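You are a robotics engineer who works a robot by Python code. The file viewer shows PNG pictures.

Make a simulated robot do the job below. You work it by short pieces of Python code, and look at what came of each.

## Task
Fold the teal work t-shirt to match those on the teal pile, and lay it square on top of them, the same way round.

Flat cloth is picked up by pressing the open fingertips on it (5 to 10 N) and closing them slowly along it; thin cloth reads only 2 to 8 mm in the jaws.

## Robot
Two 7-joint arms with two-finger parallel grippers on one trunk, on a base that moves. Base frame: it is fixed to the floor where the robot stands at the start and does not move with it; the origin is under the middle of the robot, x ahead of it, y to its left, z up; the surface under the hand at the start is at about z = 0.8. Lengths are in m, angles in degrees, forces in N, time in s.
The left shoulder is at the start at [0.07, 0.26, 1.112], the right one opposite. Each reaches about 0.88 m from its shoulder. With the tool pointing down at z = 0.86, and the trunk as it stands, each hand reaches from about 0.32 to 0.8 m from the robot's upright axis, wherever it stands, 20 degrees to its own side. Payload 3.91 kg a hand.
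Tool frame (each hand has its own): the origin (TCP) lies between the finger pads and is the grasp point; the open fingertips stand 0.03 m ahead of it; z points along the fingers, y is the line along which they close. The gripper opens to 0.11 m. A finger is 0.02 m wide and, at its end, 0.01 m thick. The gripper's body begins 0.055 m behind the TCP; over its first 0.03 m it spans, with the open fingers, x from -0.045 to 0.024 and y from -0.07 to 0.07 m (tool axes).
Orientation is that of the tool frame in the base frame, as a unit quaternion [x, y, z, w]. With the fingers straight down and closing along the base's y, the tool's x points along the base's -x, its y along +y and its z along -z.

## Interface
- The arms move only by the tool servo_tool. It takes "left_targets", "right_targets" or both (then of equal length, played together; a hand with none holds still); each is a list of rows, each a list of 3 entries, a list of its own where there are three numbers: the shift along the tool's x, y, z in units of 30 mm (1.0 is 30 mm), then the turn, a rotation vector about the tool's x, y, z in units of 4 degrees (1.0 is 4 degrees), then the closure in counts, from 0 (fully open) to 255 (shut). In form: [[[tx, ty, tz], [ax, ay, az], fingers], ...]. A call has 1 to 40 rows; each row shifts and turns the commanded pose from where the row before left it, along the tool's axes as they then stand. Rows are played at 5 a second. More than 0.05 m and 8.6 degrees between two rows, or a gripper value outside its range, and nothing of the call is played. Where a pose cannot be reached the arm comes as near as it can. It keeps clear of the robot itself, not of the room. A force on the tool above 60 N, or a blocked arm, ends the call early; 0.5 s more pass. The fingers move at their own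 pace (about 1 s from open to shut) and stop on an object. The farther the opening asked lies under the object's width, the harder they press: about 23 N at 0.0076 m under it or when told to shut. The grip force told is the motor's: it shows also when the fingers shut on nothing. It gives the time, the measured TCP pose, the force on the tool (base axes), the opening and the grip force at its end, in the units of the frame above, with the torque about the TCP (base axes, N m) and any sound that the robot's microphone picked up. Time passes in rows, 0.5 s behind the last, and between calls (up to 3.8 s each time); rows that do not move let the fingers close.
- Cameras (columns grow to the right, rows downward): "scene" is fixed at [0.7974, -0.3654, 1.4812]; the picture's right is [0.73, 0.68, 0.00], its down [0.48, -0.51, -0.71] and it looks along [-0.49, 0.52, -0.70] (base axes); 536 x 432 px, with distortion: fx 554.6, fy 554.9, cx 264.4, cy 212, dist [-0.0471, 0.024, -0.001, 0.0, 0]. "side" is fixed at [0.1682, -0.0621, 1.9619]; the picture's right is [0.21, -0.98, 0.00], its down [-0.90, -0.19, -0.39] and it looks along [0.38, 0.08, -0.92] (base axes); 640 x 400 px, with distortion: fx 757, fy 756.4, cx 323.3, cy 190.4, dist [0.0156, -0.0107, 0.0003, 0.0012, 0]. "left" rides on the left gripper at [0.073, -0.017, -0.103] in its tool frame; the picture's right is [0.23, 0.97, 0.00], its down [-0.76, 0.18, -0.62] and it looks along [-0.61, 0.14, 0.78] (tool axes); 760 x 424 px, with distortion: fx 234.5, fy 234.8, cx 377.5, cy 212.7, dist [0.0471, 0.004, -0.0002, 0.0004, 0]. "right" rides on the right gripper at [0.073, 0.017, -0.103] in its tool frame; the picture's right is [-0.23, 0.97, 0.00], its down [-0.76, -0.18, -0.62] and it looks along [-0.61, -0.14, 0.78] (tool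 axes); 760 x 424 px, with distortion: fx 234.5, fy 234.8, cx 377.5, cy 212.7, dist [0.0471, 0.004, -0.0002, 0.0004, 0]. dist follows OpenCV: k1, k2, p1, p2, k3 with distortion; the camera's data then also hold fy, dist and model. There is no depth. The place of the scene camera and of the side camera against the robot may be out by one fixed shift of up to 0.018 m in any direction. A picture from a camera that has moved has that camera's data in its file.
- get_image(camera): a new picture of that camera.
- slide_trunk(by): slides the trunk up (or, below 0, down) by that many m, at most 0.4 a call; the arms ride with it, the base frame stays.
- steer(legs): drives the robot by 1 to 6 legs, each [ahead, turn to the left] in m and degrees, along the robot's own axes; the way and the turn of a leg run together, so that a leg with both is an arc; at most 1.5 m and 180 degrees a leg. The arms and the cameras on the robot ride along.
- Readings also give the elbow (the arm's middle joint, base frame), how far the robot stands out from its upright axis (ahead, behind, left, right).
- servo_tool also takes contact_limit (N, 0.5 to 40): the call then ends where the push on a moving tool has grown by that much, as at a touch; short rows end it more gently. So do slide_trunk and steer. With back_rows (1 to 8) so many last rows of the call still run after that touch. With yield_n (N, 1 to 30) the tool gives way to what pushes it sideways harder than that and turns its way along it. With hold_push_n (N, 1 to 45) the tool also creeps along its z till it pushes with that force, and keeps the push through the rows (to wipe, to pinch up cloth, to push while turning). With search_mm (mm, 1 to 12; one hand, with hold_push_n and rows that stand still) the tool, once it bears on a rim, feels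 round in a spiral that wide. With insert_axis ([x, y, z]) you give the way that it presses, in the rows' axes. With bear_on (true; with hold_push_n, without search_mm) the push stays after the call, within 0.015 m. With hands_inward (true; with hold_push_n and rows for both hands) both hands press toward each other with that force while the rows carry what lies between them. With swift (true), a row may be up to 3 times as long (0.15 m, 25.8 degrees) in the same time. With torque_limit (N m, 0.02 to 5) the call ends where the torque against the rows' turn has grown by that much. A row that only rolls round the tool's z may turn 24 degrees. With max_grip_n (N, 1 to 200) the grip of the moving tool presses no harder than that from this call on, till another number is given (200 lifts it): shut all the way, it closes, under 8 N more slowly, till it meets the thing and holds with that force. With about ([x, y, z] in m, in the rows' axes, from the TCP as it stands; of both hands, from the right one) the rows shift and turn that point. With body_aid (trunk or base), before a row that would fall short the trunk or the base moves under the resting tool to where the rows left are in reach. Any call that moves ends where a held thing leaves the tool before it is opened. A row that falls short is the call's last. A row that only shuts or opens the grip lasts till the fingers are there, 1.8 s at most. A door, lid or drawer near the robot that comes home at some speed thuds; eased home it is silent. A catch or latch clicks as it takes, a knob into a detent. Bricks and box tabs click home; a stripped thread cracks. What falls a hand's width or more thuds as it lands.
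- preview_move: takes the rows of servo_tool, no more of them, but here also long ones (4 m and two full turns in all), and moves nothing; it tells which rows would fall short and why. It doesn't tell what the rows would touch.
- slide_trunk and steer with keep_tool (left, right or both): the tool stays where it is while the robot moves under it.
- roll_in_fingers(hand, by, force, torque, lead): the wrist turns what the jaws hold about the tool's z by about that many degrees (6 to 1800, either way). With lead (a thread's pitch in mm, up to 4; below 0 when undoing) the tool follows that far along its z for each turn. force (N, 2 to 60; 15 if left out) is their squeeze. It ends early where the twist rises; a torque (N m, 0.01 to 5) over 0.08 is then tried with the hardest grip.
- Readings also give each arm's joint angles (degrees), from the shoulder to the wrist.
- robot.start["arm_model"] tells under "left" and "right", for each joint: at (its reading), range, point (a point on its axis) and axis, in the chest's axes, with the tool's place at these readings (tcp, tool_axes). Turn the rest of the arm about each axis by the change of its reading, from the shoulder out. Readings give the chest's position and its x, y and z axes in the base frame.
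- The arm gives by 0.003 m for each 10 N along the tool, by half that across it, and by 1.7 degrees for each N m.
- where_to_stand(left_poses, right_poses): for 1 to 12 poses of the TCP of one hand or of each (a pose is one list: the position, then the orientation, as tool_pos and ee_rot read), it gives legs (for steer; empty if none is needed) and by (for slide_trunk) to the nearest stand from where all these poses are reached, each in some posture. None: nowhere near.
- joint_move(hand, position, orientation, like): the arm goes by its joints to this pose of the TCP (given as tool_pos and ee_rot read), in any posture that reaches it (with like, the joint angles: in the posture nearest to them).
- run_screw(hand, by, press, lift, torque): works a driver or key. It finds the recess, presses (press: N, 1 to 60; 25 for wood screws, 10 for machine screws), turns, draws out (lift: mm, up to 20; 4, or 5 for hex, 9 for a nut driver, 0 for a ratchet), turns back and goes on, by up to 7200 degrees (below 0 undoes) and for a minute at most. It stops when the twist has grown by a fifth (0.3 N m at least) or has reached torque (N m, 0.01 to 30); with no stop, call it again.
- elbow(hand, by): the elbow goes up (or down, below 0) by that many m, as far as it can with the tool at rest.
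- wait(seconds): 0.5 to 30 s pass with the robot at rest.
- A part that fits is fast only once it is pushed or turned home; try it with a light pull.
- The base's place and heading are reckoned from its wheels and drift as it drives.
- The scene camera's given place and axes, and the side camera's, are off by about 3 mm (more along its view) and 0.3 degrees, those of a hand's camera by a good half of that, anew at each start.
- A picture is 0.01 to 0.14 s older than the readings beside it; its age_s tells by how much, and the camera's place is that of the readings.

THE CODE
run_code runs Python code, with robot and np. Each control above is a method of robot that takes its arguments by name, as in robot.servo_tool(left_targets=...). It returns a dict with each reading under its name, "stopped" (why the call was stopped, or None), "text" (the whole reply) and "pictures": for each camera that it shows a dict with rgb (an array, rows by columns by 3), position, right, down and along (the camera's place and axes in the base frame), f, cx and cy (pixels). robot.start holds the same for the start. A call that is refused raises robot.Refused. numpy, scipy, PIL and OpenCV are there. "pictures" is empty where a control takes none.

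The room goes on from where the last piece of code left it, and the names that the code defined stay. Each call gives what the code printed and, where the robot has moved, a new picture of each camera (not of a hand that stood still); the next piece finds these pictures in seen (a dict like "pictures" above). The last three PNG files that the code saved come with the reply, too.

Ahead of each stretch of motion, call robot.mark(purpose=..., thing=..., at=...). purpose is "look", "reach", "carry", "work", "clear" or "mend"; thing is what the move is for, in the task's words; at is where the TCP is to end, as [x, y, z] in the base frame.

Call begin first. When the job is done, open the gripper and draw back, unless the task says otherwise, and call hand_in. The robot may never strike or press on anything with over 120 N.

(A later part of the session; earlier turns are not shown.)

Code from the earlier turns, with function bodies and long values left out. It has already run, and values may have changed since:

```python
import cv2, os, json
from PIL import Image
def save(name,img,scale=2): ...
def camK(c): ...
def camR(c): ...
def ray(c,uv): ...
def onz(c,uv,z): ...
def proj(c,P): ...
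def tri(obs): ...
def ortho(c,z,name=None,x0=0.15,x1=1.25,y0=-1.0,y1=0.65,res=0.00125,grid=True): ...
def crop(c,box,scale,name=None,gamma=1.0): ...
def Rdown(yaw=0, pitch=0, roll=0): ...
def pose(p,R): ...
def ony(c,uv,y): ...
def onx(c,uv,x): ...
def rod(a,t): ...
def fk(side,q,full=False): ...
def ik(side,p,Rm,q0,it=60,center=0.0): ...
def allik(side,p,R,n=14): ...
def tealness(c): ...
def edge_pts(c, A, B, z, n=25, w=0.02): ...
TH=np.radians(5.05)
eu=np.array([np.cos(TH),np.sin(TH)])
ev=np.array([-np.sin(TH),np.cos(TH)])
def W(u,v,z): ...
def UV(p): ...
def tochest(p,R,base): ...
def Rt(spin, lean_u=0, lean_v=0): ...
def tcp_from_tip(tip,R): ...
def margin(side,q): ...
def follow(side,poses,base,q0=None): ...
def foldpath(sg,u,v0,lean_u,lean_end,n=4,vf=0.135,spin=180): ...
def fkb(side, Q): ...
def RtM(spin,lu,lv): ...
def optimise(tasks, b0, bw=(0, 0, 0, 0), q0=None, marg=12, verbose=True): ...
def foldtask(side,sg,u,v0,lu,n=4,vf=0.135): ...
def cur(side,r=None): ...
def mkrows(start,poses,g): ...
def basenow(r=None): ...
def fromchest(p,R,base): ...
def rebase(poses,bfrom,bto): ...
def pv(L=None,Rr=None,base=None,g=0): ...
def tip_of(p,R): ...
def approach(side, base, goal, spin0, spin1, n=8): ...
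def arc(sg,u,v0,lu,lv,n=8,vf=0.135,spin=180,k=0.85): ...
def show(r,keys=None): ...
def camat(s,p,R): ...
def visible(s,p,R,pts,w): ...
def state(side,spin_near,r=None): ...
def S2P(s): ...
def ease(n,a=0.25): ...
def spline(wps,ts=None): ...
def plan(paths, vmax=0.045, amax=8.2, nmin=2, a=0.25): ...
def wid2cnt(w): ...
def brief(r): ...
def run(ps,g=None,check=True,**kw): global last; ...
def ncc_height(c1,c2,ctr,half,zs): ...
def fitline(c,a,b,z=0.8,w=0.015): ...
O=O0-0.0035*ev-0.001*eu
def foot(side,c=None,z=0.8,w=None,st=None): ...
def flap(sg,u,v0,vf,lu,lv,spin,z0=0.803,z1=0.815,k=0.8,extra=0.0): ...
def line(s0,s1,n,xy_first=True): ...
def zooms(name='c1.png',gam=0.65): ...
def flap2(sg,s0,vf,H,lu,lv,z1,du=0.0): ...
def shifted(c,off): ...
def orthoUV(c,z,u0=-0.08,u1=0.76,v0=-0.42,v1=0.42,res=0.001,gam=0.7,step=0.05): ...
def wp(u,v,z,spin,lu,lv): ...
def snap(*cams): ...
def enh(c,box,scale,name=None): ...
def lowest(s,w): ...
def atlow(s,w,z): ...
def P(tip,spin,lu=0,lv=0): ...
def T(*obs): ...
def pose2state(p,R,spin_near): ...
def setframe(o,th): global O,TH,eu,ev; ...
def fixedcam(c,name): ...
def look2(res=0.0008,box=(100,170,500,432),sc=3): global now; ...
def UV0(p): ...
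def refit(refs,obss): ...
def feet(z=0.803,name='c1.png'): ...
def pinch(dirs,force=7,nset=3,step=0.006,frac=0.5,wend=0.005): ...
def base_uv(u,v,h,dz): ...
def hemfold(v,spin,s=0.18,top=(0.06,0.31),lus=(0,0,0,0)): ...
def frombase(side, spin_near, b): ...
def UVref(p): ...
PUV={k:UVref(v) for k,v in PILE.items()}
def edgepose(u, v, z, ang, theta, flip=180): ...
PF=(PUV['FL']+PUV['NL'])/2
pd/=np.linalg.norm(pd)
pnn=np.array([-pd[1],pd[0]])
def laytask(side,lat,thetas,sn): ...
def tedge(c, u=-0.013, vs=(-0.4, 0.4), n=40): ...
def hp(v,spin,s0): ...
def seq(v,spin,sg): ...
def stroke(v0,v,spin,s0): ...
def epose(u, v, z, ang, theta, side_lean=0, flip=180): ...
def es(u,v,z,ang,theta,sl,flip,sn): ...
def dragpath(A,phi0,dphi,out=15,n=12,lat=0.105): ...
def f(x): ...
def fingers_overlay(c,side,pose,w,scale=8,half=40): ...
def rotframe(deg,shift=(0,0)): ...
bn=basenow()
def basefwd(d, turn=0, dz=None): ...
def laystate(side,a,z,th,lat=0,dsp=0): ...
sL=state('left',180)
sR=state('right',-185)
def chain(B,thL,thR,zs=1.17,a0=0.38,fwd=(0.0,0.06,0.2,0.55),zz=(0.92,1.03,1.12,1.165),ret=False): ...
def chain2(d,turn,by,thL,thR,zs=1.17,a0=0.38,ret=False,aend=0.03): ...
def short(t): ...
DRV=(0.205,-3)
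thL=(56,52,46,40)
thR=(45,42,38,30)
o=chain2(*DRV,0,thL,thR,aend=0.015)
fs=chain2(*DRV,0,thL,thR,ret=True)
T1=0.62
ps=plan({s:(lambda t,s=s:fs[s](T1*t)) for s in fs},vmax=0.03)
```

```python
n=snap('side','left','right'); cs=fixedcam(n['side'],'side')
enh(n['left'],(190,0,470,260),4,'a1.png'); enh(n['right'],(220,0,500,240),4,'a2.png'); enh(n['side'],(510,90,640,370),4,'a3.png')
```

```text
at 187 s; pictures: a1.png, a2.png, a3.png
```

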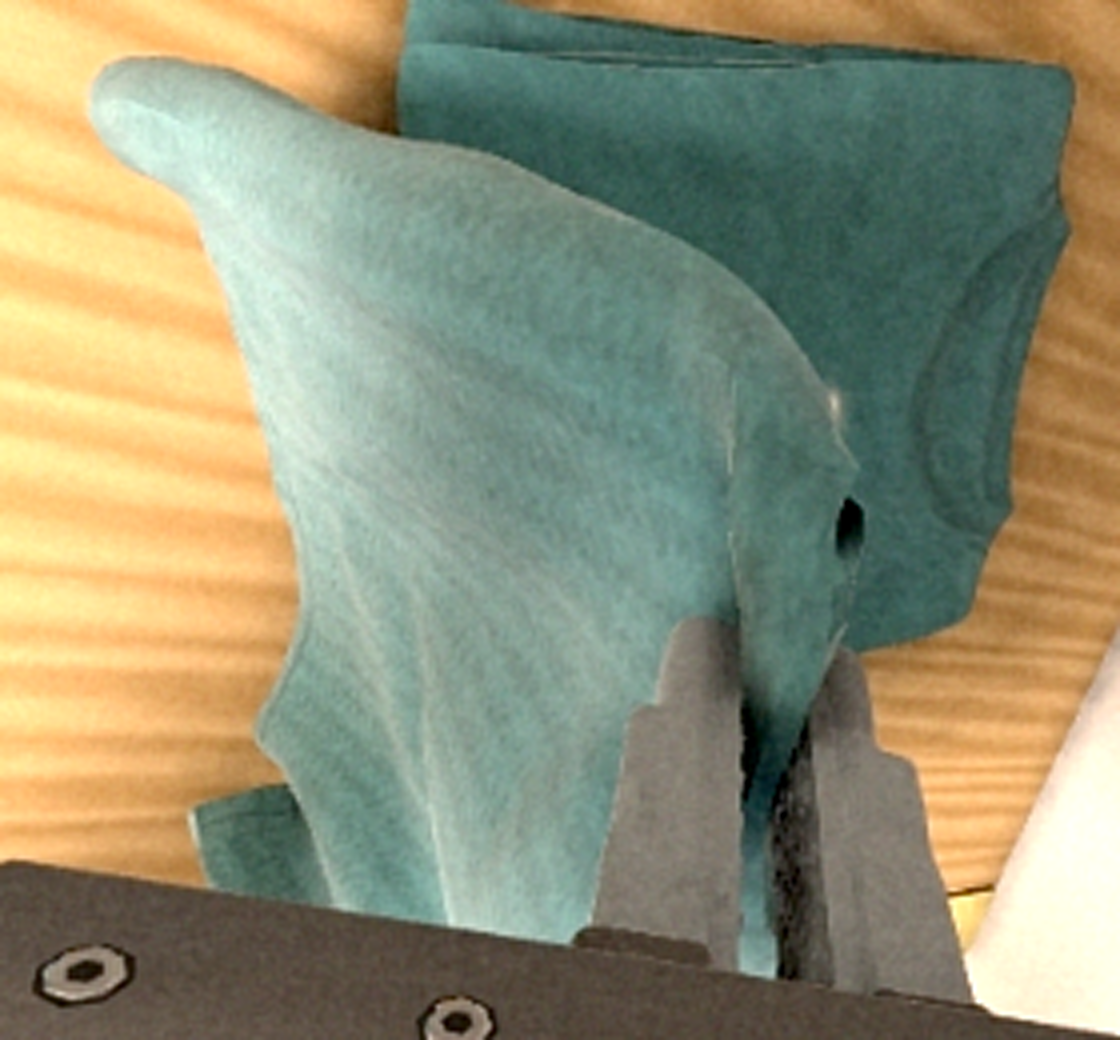

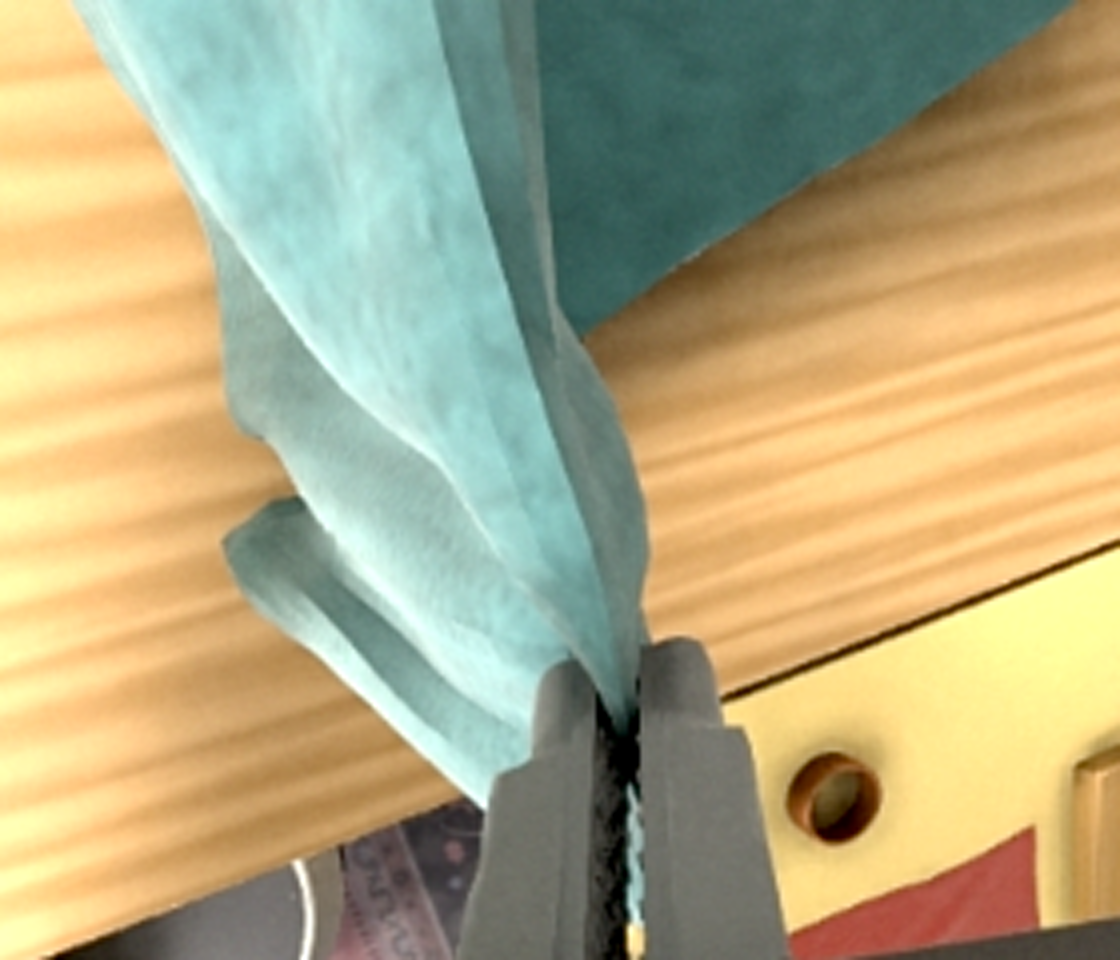

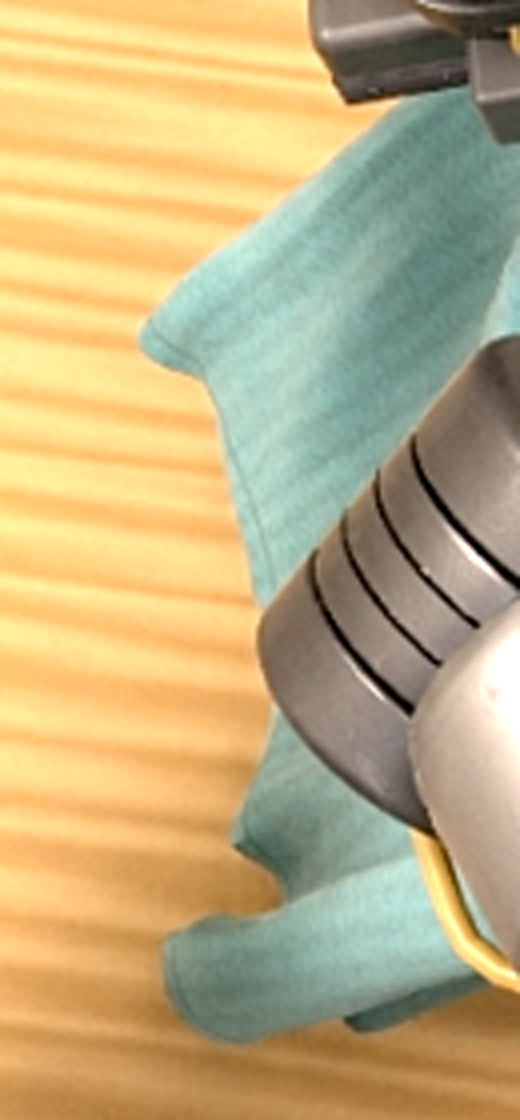

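```python
Lc,Rc_=n['left'],n['right']; A_=np.array
print('B hem',T((cs,A_([546.3,173.8])),(Lc,A_([216,25.]))))
print('pleat',T((cs,A_([568.8,300])),(Lc,A_([255,183.8])),(Rc_,A_([278.8,105]))))
print('A hem',T((cs,A_([551,327.5])),(Lc,A_([238,203.])),(Rc_,A_([276,136.]))))
for z in (0.81,0.83,0.85): print('A shoulder',z,UV(onz(cs,A_([510+355/4,90+1025/4]),z)))
P15=n
Image.fromarray(orthoUV(Lc,0.826,0.1,0.6,-0.9,-0.3,0.0006)).save('a1.png')
print(PUV)
```

```text
B hem (array([ 0.401, -0.326,  0.841]), np.float64(0.2))
pleat (array([ 0.193, -0.361,  0.845]), np.float64(1.7))
A hem (array([ 0.15 , -0.337,  0.835]), np.float64(1.1))
A shoulder 0.81 [ 0.137 -0.414]
A shoulder 0.83 [ 0.132 -0.407]
A shoulder 0.85 [ 0.127 -0.401]
{'FL': array([ 0.447, -0.417]), 'NL': array([ 0.174, -0.475]), 'NR': array([ 0.251, -0.8  ]), 'FR': array([ 0.522, -0.733])}
at 187 s; pictures: a1.png
```

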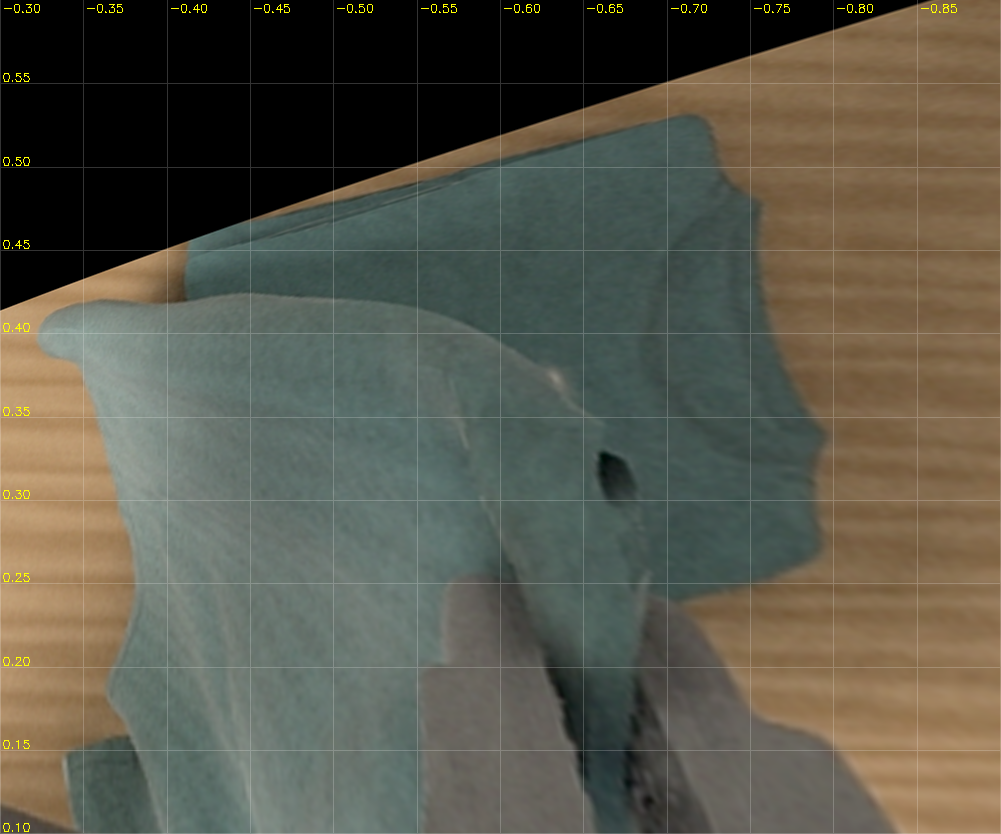

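```python
bn=basenow(); bu=UV(bn); hh=bn[2]-np.degrees(TH)
sL=state('left',180); sR=state('right',-185)
LAY=[(0.41,1.172),(0.405,1.125),(0.33,1.118),(0.27,1.095),(0.15,0.975),(0.04,0.845)]
TL=[58,56,54,52,46,40]; TR=[48,46,44,42,38,30]
def chain3(d,turn,LAY=LAY,TL=TL,TR=TR,ret=False):
    B=basefwd(d,turn); out={}; fs={}
    for side,s0,th in (('left',sL,TL),('right',sR,TR)):
        key=[laystate(side,a,z,t) for (a,z),t in zip(LAY,th)]
        e=pose2state(*rebase([S2P(key[0])],B,bn)[0],180 if side=='left' else -180)
        m=s0+(e-s0)*0.15; m[2]=e[2]-0.006
        fs[side]=spline([s0,m,e],[0,0.2,1])
        out[side]=[S2P(fs[side](t)) for t in np.linspace(0,1,7)[1:]]+rebase([S2P(k) for k in key[1:]],B,bn)
    return fs if ret else out
for d,turn in ((0.205,-3),(0.22,-3),(0.22,-5),(0.23,-3)):
    o=chain3(d,turn); print(d,turn,UV(basefwd(d,turn)),short(pv(o['left'],o['right'],g=255)))
for s in ('left','right'):
    Image.fromarray(orthoUV(n[s],0.7995,-0.15,0.55,-1.05,-0.15,0.0009)).save('a_%s.png'%s)
```

```text
0.205 -3 [-0.097 -0.156] left  6, 7 short by 0.018 m
0.22 -3 [-0.086 -0.166] OK
0.22 -5 [-0.089 -0.169] OK
0.23 -3 [-0.079 -0.173] OK
at 187 s; pictures: scene, side, a_left.png, a_right.png
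```

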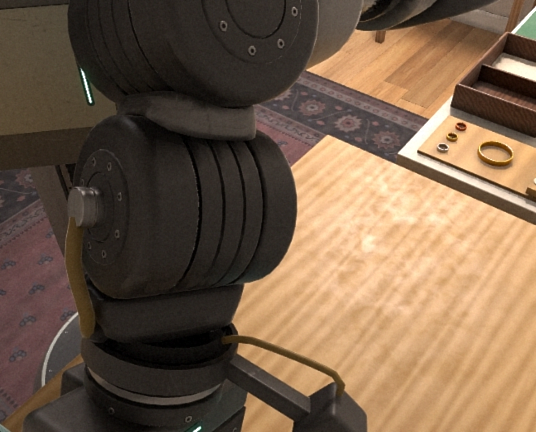

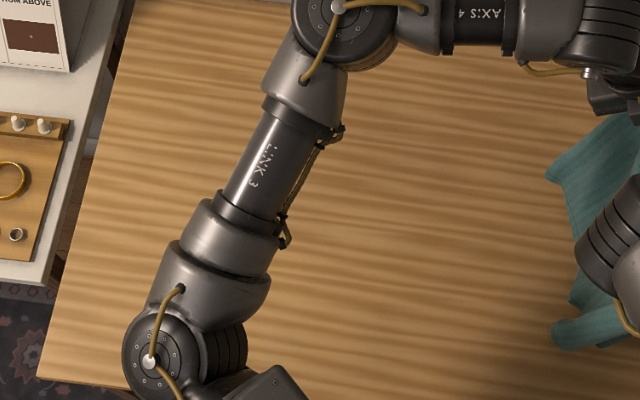

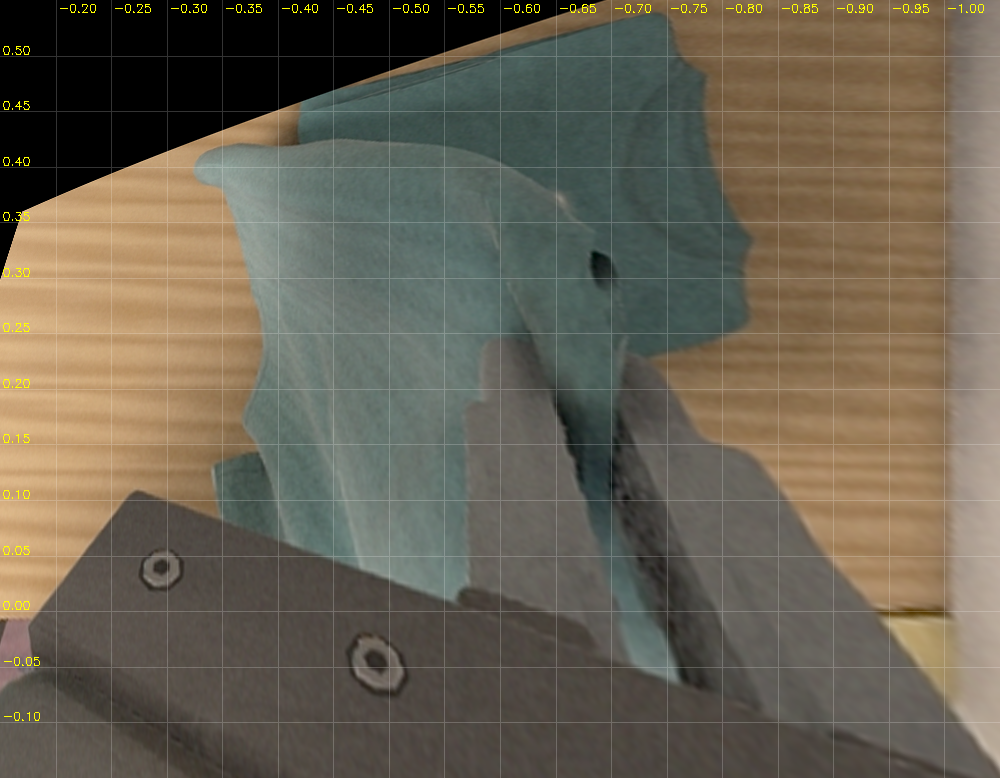

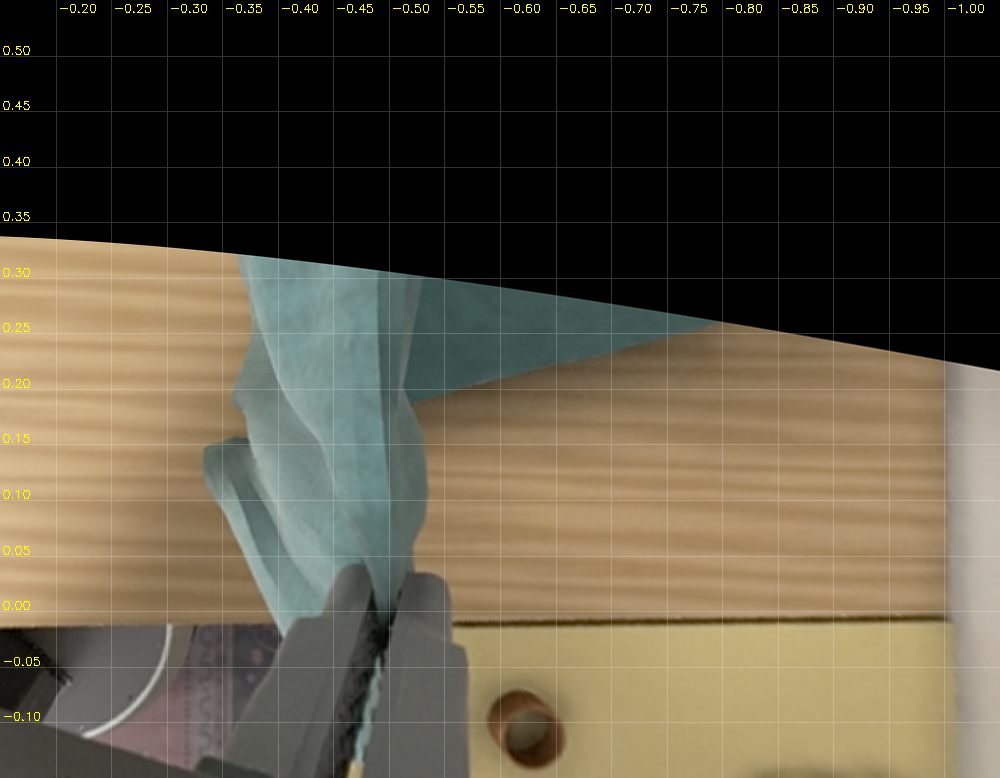

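```python
DRV=(0.22,-3.5)
o=chain3(*DRV); print(short(pv(o['left'],o['right'],g=255)))
fs=chain3(*DRV,ret=True)
ps=plan(fs,vmax=0.032,a=0.35); print(len(ps['left']))
r=run(ps)
if r and r['stopped'] is None:
    print(r['left_elbow'],r['right_elbow'],r['stands out'])
    P16=snap('left','right','side')
    last=robot.steer(legs=[[0.22,-3.5]]); brief(last); print(last['left_elbow'],last['right_elbow'])
    b_=basenow(); print(UV(b_),b_[2]-np.degrees(TH))
```

```text
OK
14
t 191.3 stopped: None
  left tip [ 0.741 -0.61   1.173] uv [ 0.387 -0.628] F [0.3, -0.4, -0.9] w 0.0074 gf 20.5 q [105.4, -13.3, -128.3, 12.3, -25.7, 30.2, 34.8]
  right tip [ 0.55  -0.683  1.174] uv [ 0.191 -0.687] F [0.1, -0.6, -0.9] w 0.0046 gf 23.2 q [124.9, -3.4, -133.5, 54.7, -68.9, 6.0, -95.1]
  > left joints allow a turn about the tool's z of: [230.0, -130.0]
  > right joints allow a turn about the tool's z of: [280.0, -80.0]
  base [  0.068  -0.041 -38.916   0.061]
[0.492, -0.192, 1.251] [0.237, -0.455, 1.371] [0.89, 0.28, 0.33, 0.32]
t 194.2 stopped: None
  left tip [ 0.872 -0.795  1.173] uv [ 0.504 -0.822] F [0.0, -0.5, -0.7] w 0.0074 gf 20.1 q [105.4, -13.4, -129.4, 12.2, -25.0, 30.6, 35.9]
  right tip [ 0.676 -0.856  1.175] uv [ 0.304 -0.869] F [0.2, -0.5, -1.1] w 0.0046 gf 23.1 q [124.9, -3.4, -133.5, 54.7, -68.9, 6.0, -95.2]
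  base [  0.236  -0.185 -42.532   0.061]
[0.65, -0.363, 1.25] [0.378, -0.608, 1.371]
[-0.086 -0.167] -46.72714508288708
at 194 s; pictures: scene, right, left, side
```

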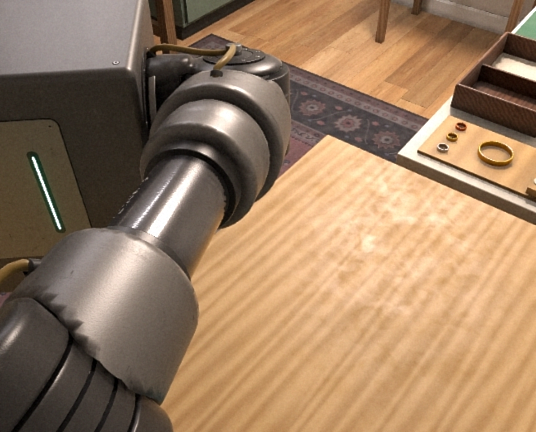

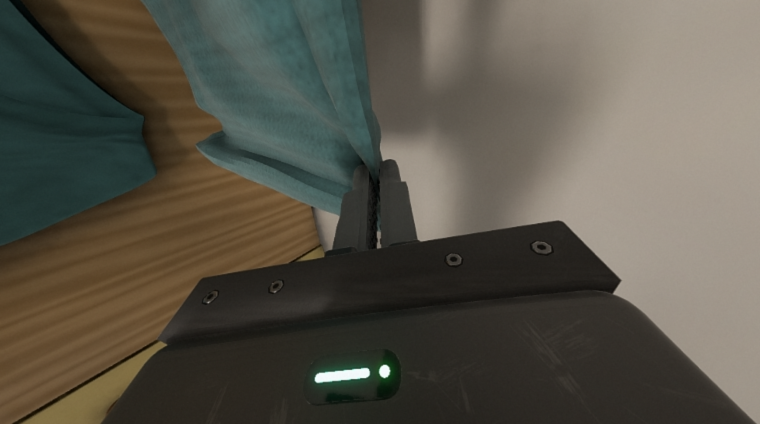

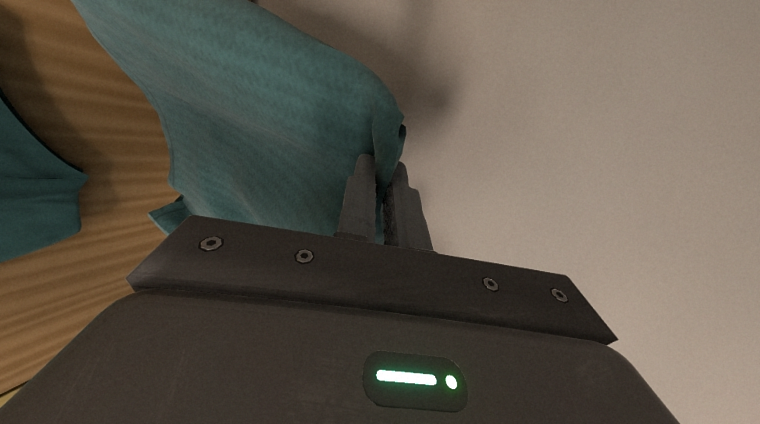

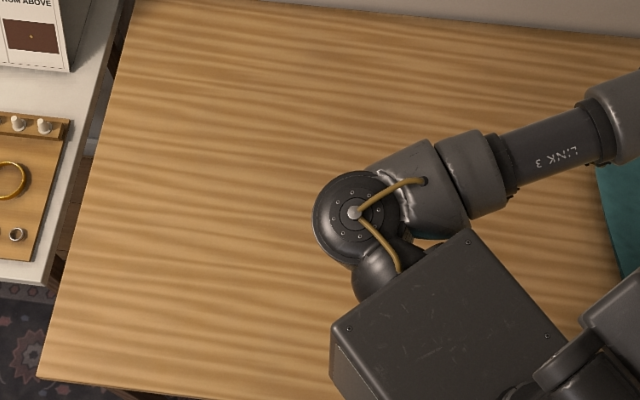

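```python
n=snap('left','right'); P17=n; Lc,Rc_=n['left'],n['right']
def pileo(c,z,a0=-0.08,a1=0.48,l0=-0.22,l1=0.22,res=0.0006,gam=0.6,draw=True):
    # top view in the pile's axes: collar to the right, far side up
    aa,ll=np.meshgrid(np.arange(a0,a1,res),np.arange(l1,l0,-res))
    q=PF+aa[...,None]*pd+ll[...,None]*pnn
    X=np.concatenate([O+q[...,:1]*eu+q[...,1:]*ev,np.full(aa.shape+(1,),z)],-1)
    uv=proj(c,X.reshape(-1,3)).reshape(aa.shape+(2,)).astype(np.float32)
    front=(X-np.array(c['position']))@np.array(c['along'])>0.02; uv[~front]=-10
    im=cv2.remap((255*(c['rgb']/255.)**gam).astype(np.uint8),uv[...,0],uv[...,1],cv2.INTER_CUBIC); ov=im.copy()
    for a in np.arange(np.ceil(a0/0.05)*0.05,a1,0.05):
        x=int(round((a-a0)/res)); cv2.line(ov,(x,0),(x,im.shape[0]),(255,255,255),1)
        for I in (im,ov): cv2.putText(I,'%.2f'%a,(x+2,12),0,0.4,(255,255,0),1)
    for l in np.arange(np.ceil(l0/0.05)*0.05,l1,0.05):
        y=int(round((l1-l)/res)); cv2.line(ov,(0,y),(im.shape[1],y),(255,255,255),1)
        for I in (im,ov): cv2.putText(I,'%.2f'%l,(2,y-2),0,0.4,(255,255,0),1)
    im=cv2.addWeighted(im,0.82,ov,0.18,0)
    if draw:
        pts=[[( (PUV[k]-PF)@pd-a0)/res,(l1-(PUV[k]-PF)@pnn)/res] for k in ('FL','FR','NR','NL')]
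        cv2.polylines(im,[np.round(pts).astype(np.int32)],True,(255,80,80),1)
    return im
def AL(p): d=np.array(p[:2])-PF; return np.r_[d@pd,d@pnn,p[2:]]
a=pileo(Lc,0.826,0.1,0.5); b=pileo(Rc_,0.826,0.1,0.5)
Image.fromarray(np.hstack([a,b])).save('a1.png')
Image.fromarray(np.hstack([pileo(P15['left'],0.826,-0.05,0.4),pileo(P16['right'],0.826,-0.05,0.4)])).save('a2.png')
print('collar tip',AL(T((Lc,A_([88,176.])),(Rc_,A_([144,116.])))[0]),T((Lc,A_([88,176.])),(Rc_,A_([144,116.])))[1])
print('NR',AL(T((Lc,A_([81,231.])),(Rc_,A_([157,174.])))[0]),T((Lc,A_([81,231.])),(Rc_,A_([157,174.])))[1])
print('A hem',AL(T((Lc,A_([148,214.])),(Rc_,A_([196,146.])))[0]),T((Lc,A_([148,214.])),(Rc_,A_([196,146.])))[1])
print('pleat',AL(T((Lc,A_([169,182.])),(Rc_,A_([197,104.])))[0]),T((Lc,A_([169,182.])),(Rc_,A_([197,104.])))[1])
for s in ('left','right'): st=state(s,180); print(s,AL(np.r_[UV(st),st[2]]))
```

```text
collar tip [ 0.356 -0.062  0.815] 0.4
NR [ 0.322 -0.126  0.828] 1.6
A hem [ 0.376 -0.106  0.864] 0.7
pleat [ 0.407 -0.062  0.871] 1.3
left [0.411 0.102 1.173]
right [ 0.41  -0.104  1.175]
at 197 s; pictures: a1.png, a2.png
```

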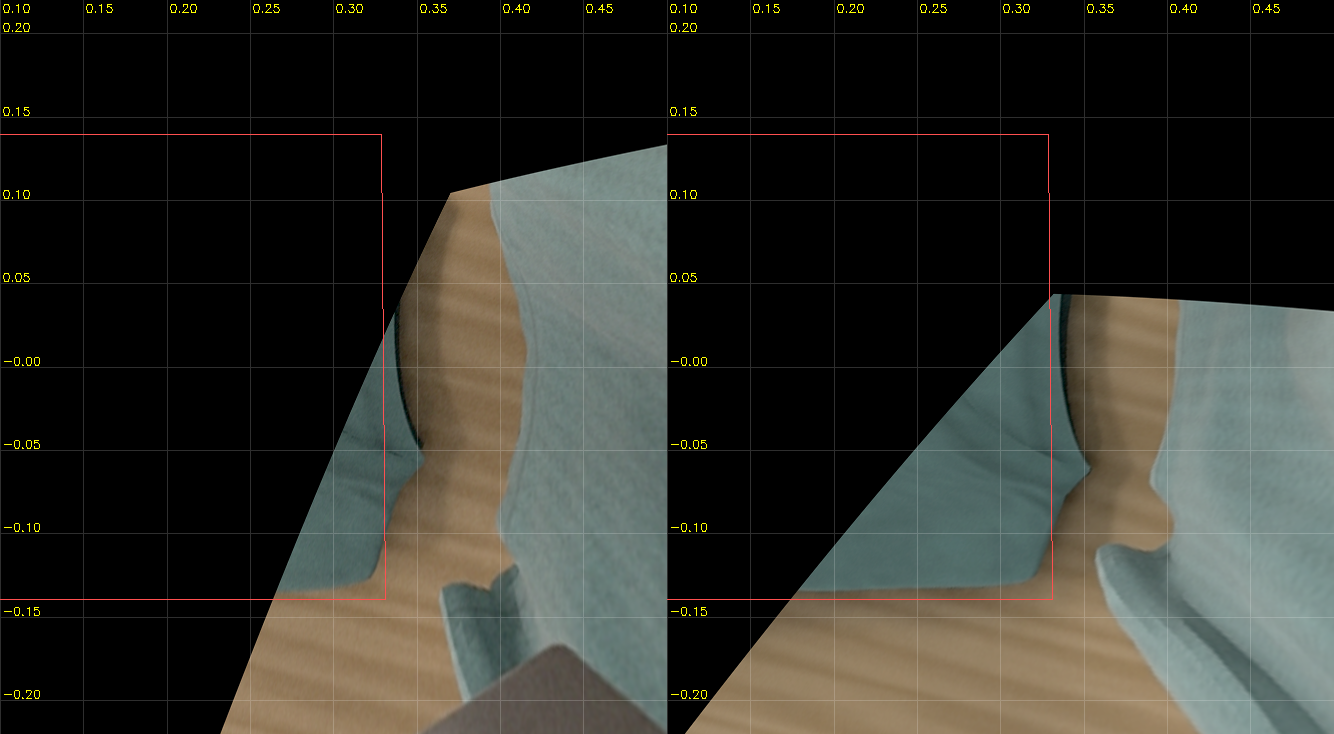

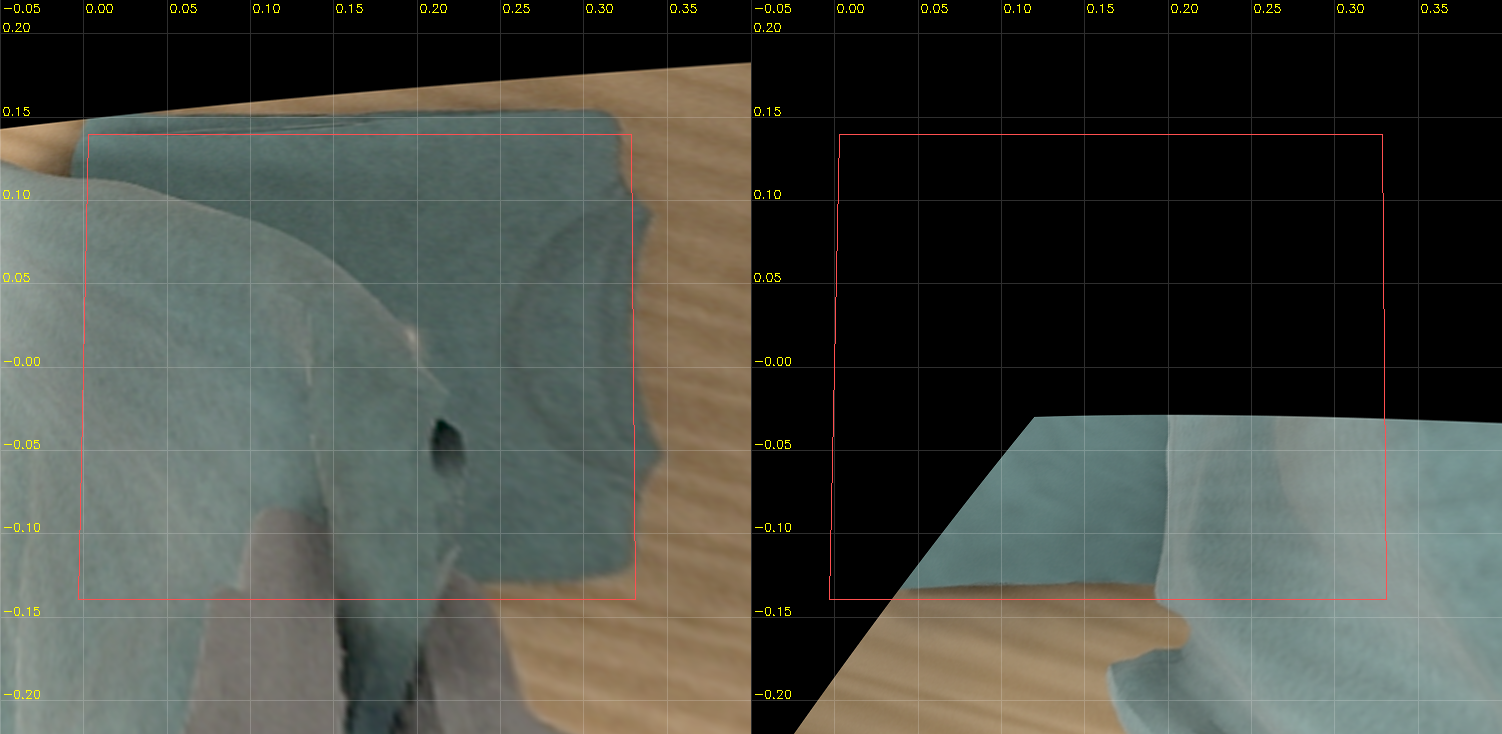

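```python
def ls2(side,a,z,th,dl=0,da=0):
    sg=1 if side=='left' else -1
    return laystate(side,a-sg*0.0023+da,z,th,lat=-0.001+0.02*a+dl,dsp=1.3)
LAY=[(0.40,1.126),(0.33,1.117),(0.27,1.092),(0.21,1.038),(0.15,0.975),(0.04,0.845)]
TL=[57,54,52,49,46,40]; TR=[47,44,42,40,38,30]
keys={'left':[state('left',180)]+[ls2('left',a,z,t) for (a,z),t in zip(LAY,TL)],'right':[state('right',-180)]+[ls2('right',a,z,t) for (a,z),t in zip(LAY,TR)]}
dd=np.r_[0,np.cumsum(np.linalg.norm(np.diff(np.array(keys['left'])[:,:3],axis=0),axis=1))]; dd/=dd[-1]
gl={s:spline(keys[s],dd) for s in keys}
print(short(pv([S2P(gl['left'](t)) for t in np.linspace(0,1,25)[1:]],[S2P(gl['right'](t)) for t in np.linspace(0,1,25)[1:]],g=255)))
T2=dd[4]
ps=plan({s:(lambda t,s=s:gl[s](T2*t)) for s in gl},vmax=0.016,a=0.2); print(len(ps['left']))
r=run(ps); print(r['left_elbow'],r['right_elbow'])
n=snap('left','right')
Image.fromarray(np.hstack([pileo(n['left'],0.83,0.05,0.45),pileo(n['right'],0.83,0.05,0.45)])).save('a1.png')
```

```text
OK
24
t 202.3 stopped: None
  left tip [ 0.815 -0.6    1.037] uv [ 0.461 -0.624] F [0.3, -0.4, -0.8] w 0.0074 gf 20.4 q [95.5, 28.0, -86.6, 94.5, -54.8, -23.5, 30.6]
  right tip [ 0.62  -0.667  1.037] uv [ 0.262 -0.676] F [0.1, -1.1, -0.8] w 0.0046 gf 22.3 q [127.2, -6.6, -125.8, 98.6, -71.8, 0.0, -53.0]
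  > left joints allow a turn about the tool's z of: [230.0, -150.0]
  > right joints allow a turn about the tool's z of: [220.0, -120.0]
  base [  0.236  -0.185 -42.532   0.061]
[0.82, -0.165, 1.208] [0.3851, -0.582, 1.384]
at 203 s; pictures: scene, right, left, side, a1.png
```

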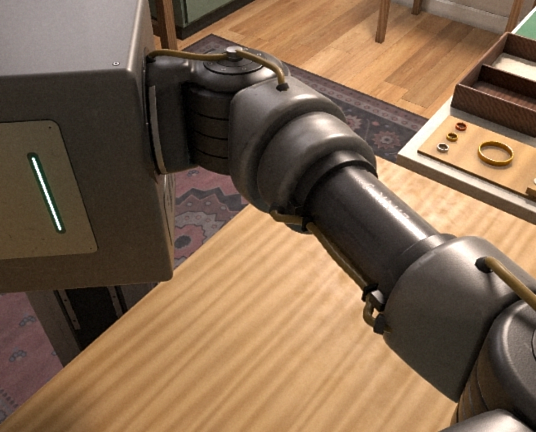

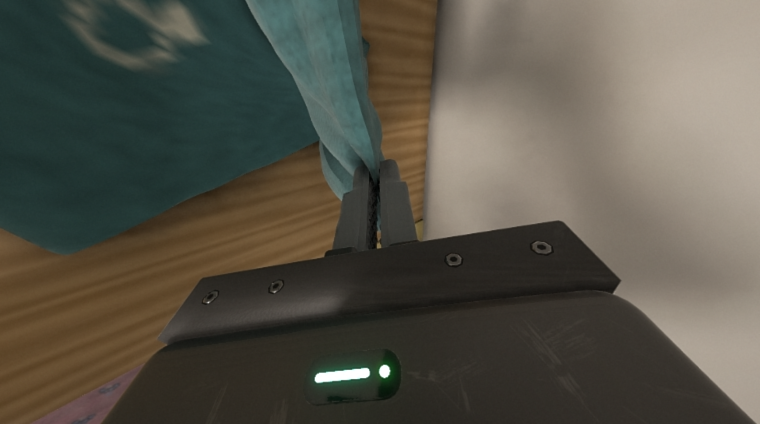

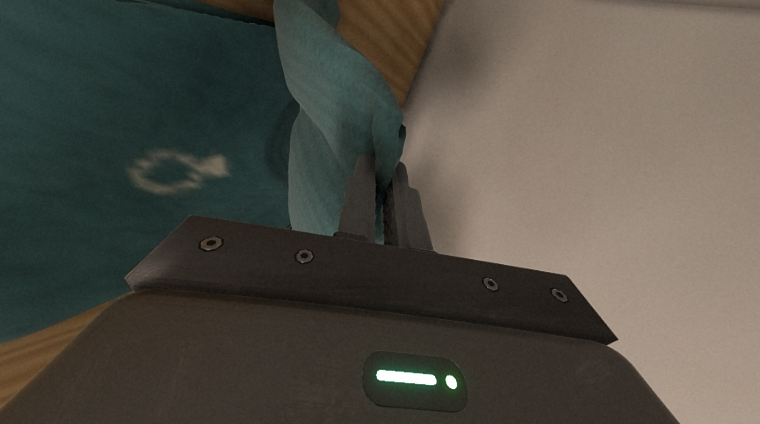

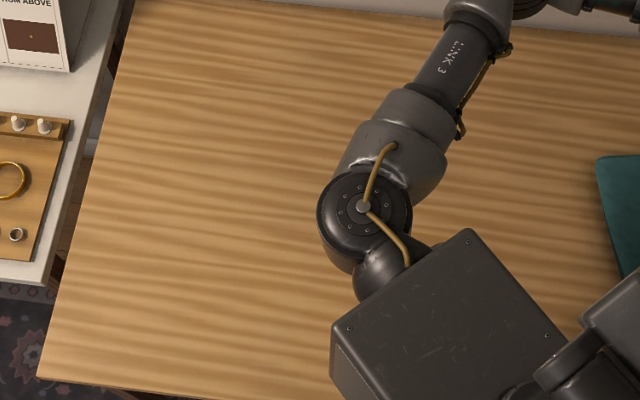

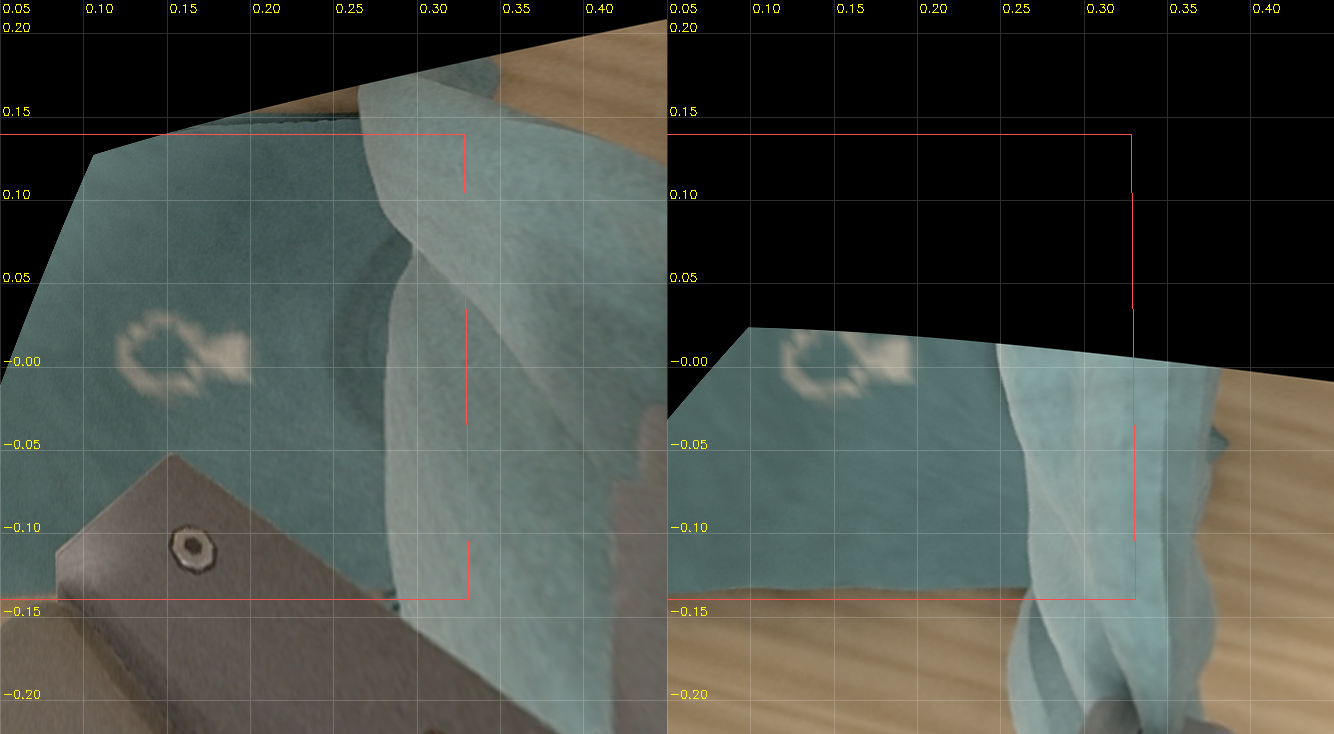

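```python
P18=n
enh(n['left'],(230,0,450,250),4,'a1.png'); enh(n['right'],(240,0,440,220),4,'a2.png')
for s in ('left','right'): print(s,AL(np.r_[UV(n[s]['position']),n[s]['position'][2]]))
for z in (0.805,0.83,0.85,0.87):
    print(z,'tip',AL(UV(onz(n['right'],A_([369,45.]),z))),'Bcorner',AL(UV(onz(n['left'],A_([340,12.]),z))),AL(UV(onz(n['left'],A_([336,0.]),z))))
```

```text
left [0.094 0.176 1.112]
right [ 0.138 -0.03   1.15 ]
0.805 tip [ 0.406 -0.048] Bcorner [0.373 0.177] [0.365 0.187]
0.83 tip [ 0.386 -0.046] Bcorner [0.35  0.177] [0.343 0.186]
0.85 tip [ 0.371 -0.045] Bcorner [0.332 0.177] [0.325 0.185]
0.87 tip [ 0.355 -0.044] Bcorner [0.314 0.177] [0.307 0.185]
at 203 s; pictures: a1.png, a2.png
```

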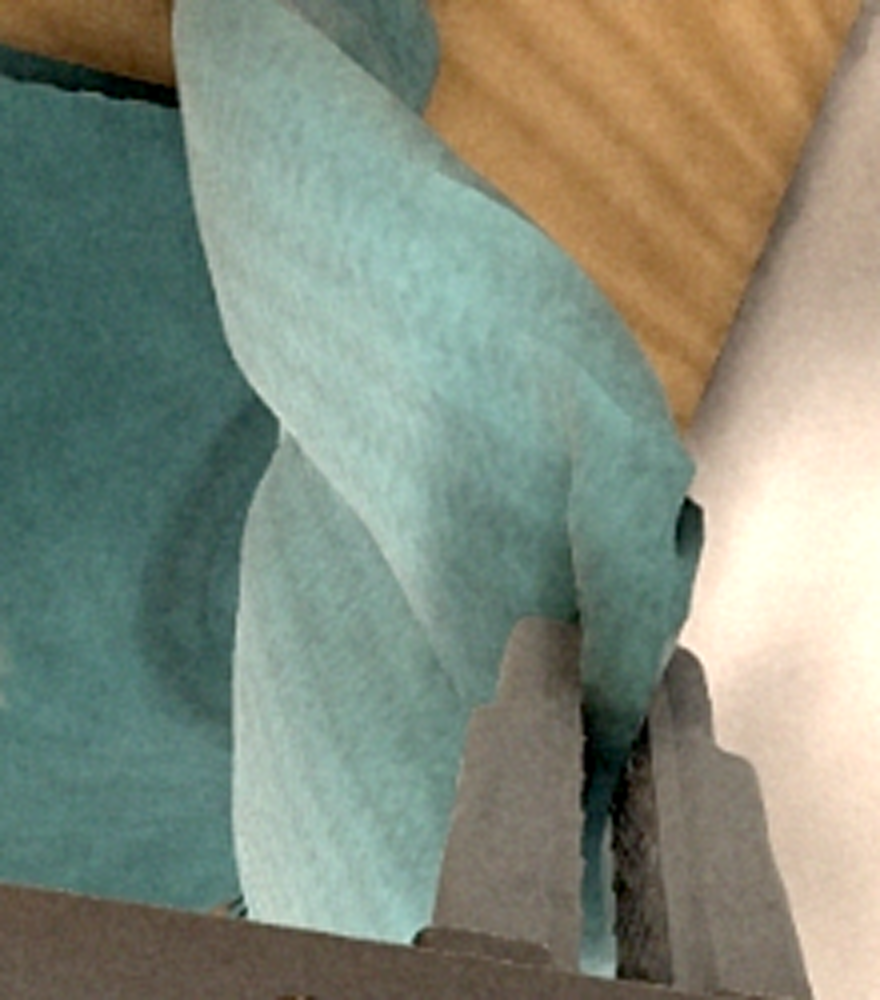

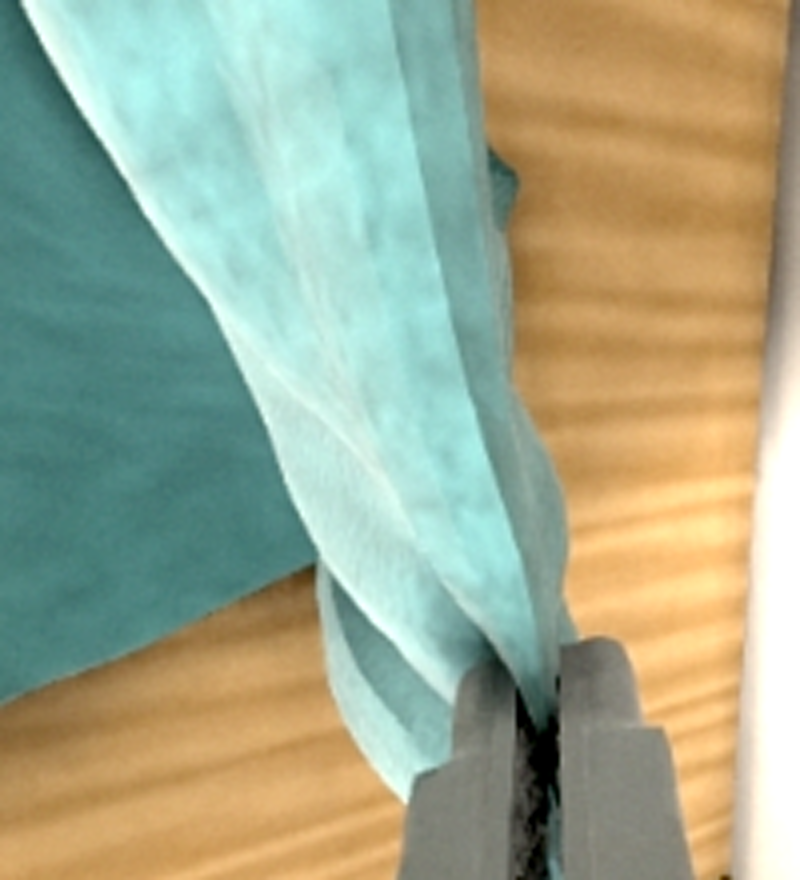

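```python
def ls3(side,a,z,th,lat=0.0,skew=0.0,dz=0.0,dsp=-2.0):
    # skew: how much the right hand leads (toward the fold end) against the left; dz: how much higher it is
    sg=1 if side=='left' else -1
    return laystate(side,a+sg*skew/2,z-sg*dz/2,th,lat=lat,dsp=dsp)
k1={'left':ls3('left',0.145,1.003,47,-0.006,0.005,0.009),'right':ls3('right',0.145,1.003,39,-0.006,0.005,0.009)}
fs={}
for s,sn in (('left',180),('right',-180)):
    s0=state(s,sn); m=s0+(k1[s]-s0)*0.5; m[2]+=0.008+(0.002 if s=='right' else -0.002); m[:2]+=-0.003*(pnn[0]*eu+pnn[1]*ev)
    fs[s]=spline([s0,m,k1[s]],[0,0.5,1])
ps=plan(fs,vmax=0.012,a=0.25); print(len(ps['left']))
r=run(ps); print(r['left_elbow'],r['right_elbow'])
n=snap('left','right')
Image.fromarray(np.hstack([pileo(n['left'],0.83,0.05,0.45),pileo(n['right'],0.83,0.05,0.45)])).save('a1.png')
enh(n['left'],(230,0,450,250),4,'a2.png'); enh(n['right'],(240,0,440,220),4,'a3.png')
```

```text
10
t 205.3 stopped: None
  left tip [ 0.788 -0.545  0.999] uv [ 0.438 -0.567] F [0.5, -0.4, -0.8] w 0.0074 gf 20.6 q [93.3, 34.6, -88.3, 107.5, -54.9, -25.6, 33.0]
  right tip [ 0.592 -0.602  1.008] uv [ 0.238 -0.609] F [0.4, -1.0, -0.8] w 0.0046 gf 23.1 q [128.7, -13.8, -124.6, 106.6, -71.8, 3.7, -36.5]
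  > left joints allow a turn about the tool's z of: [220.0, -140.0]
  > right joints allow a turn about the tool's z of: [210.0, -80.0]
  base [  0.236  -0.185 -42.532   0.061]
[0.833, -0.123, 1.193] [0.405, -0.538, 1.385]
at 206 s; pictures: scene, right, left, side, a1.png, a2.png, a3.png
```

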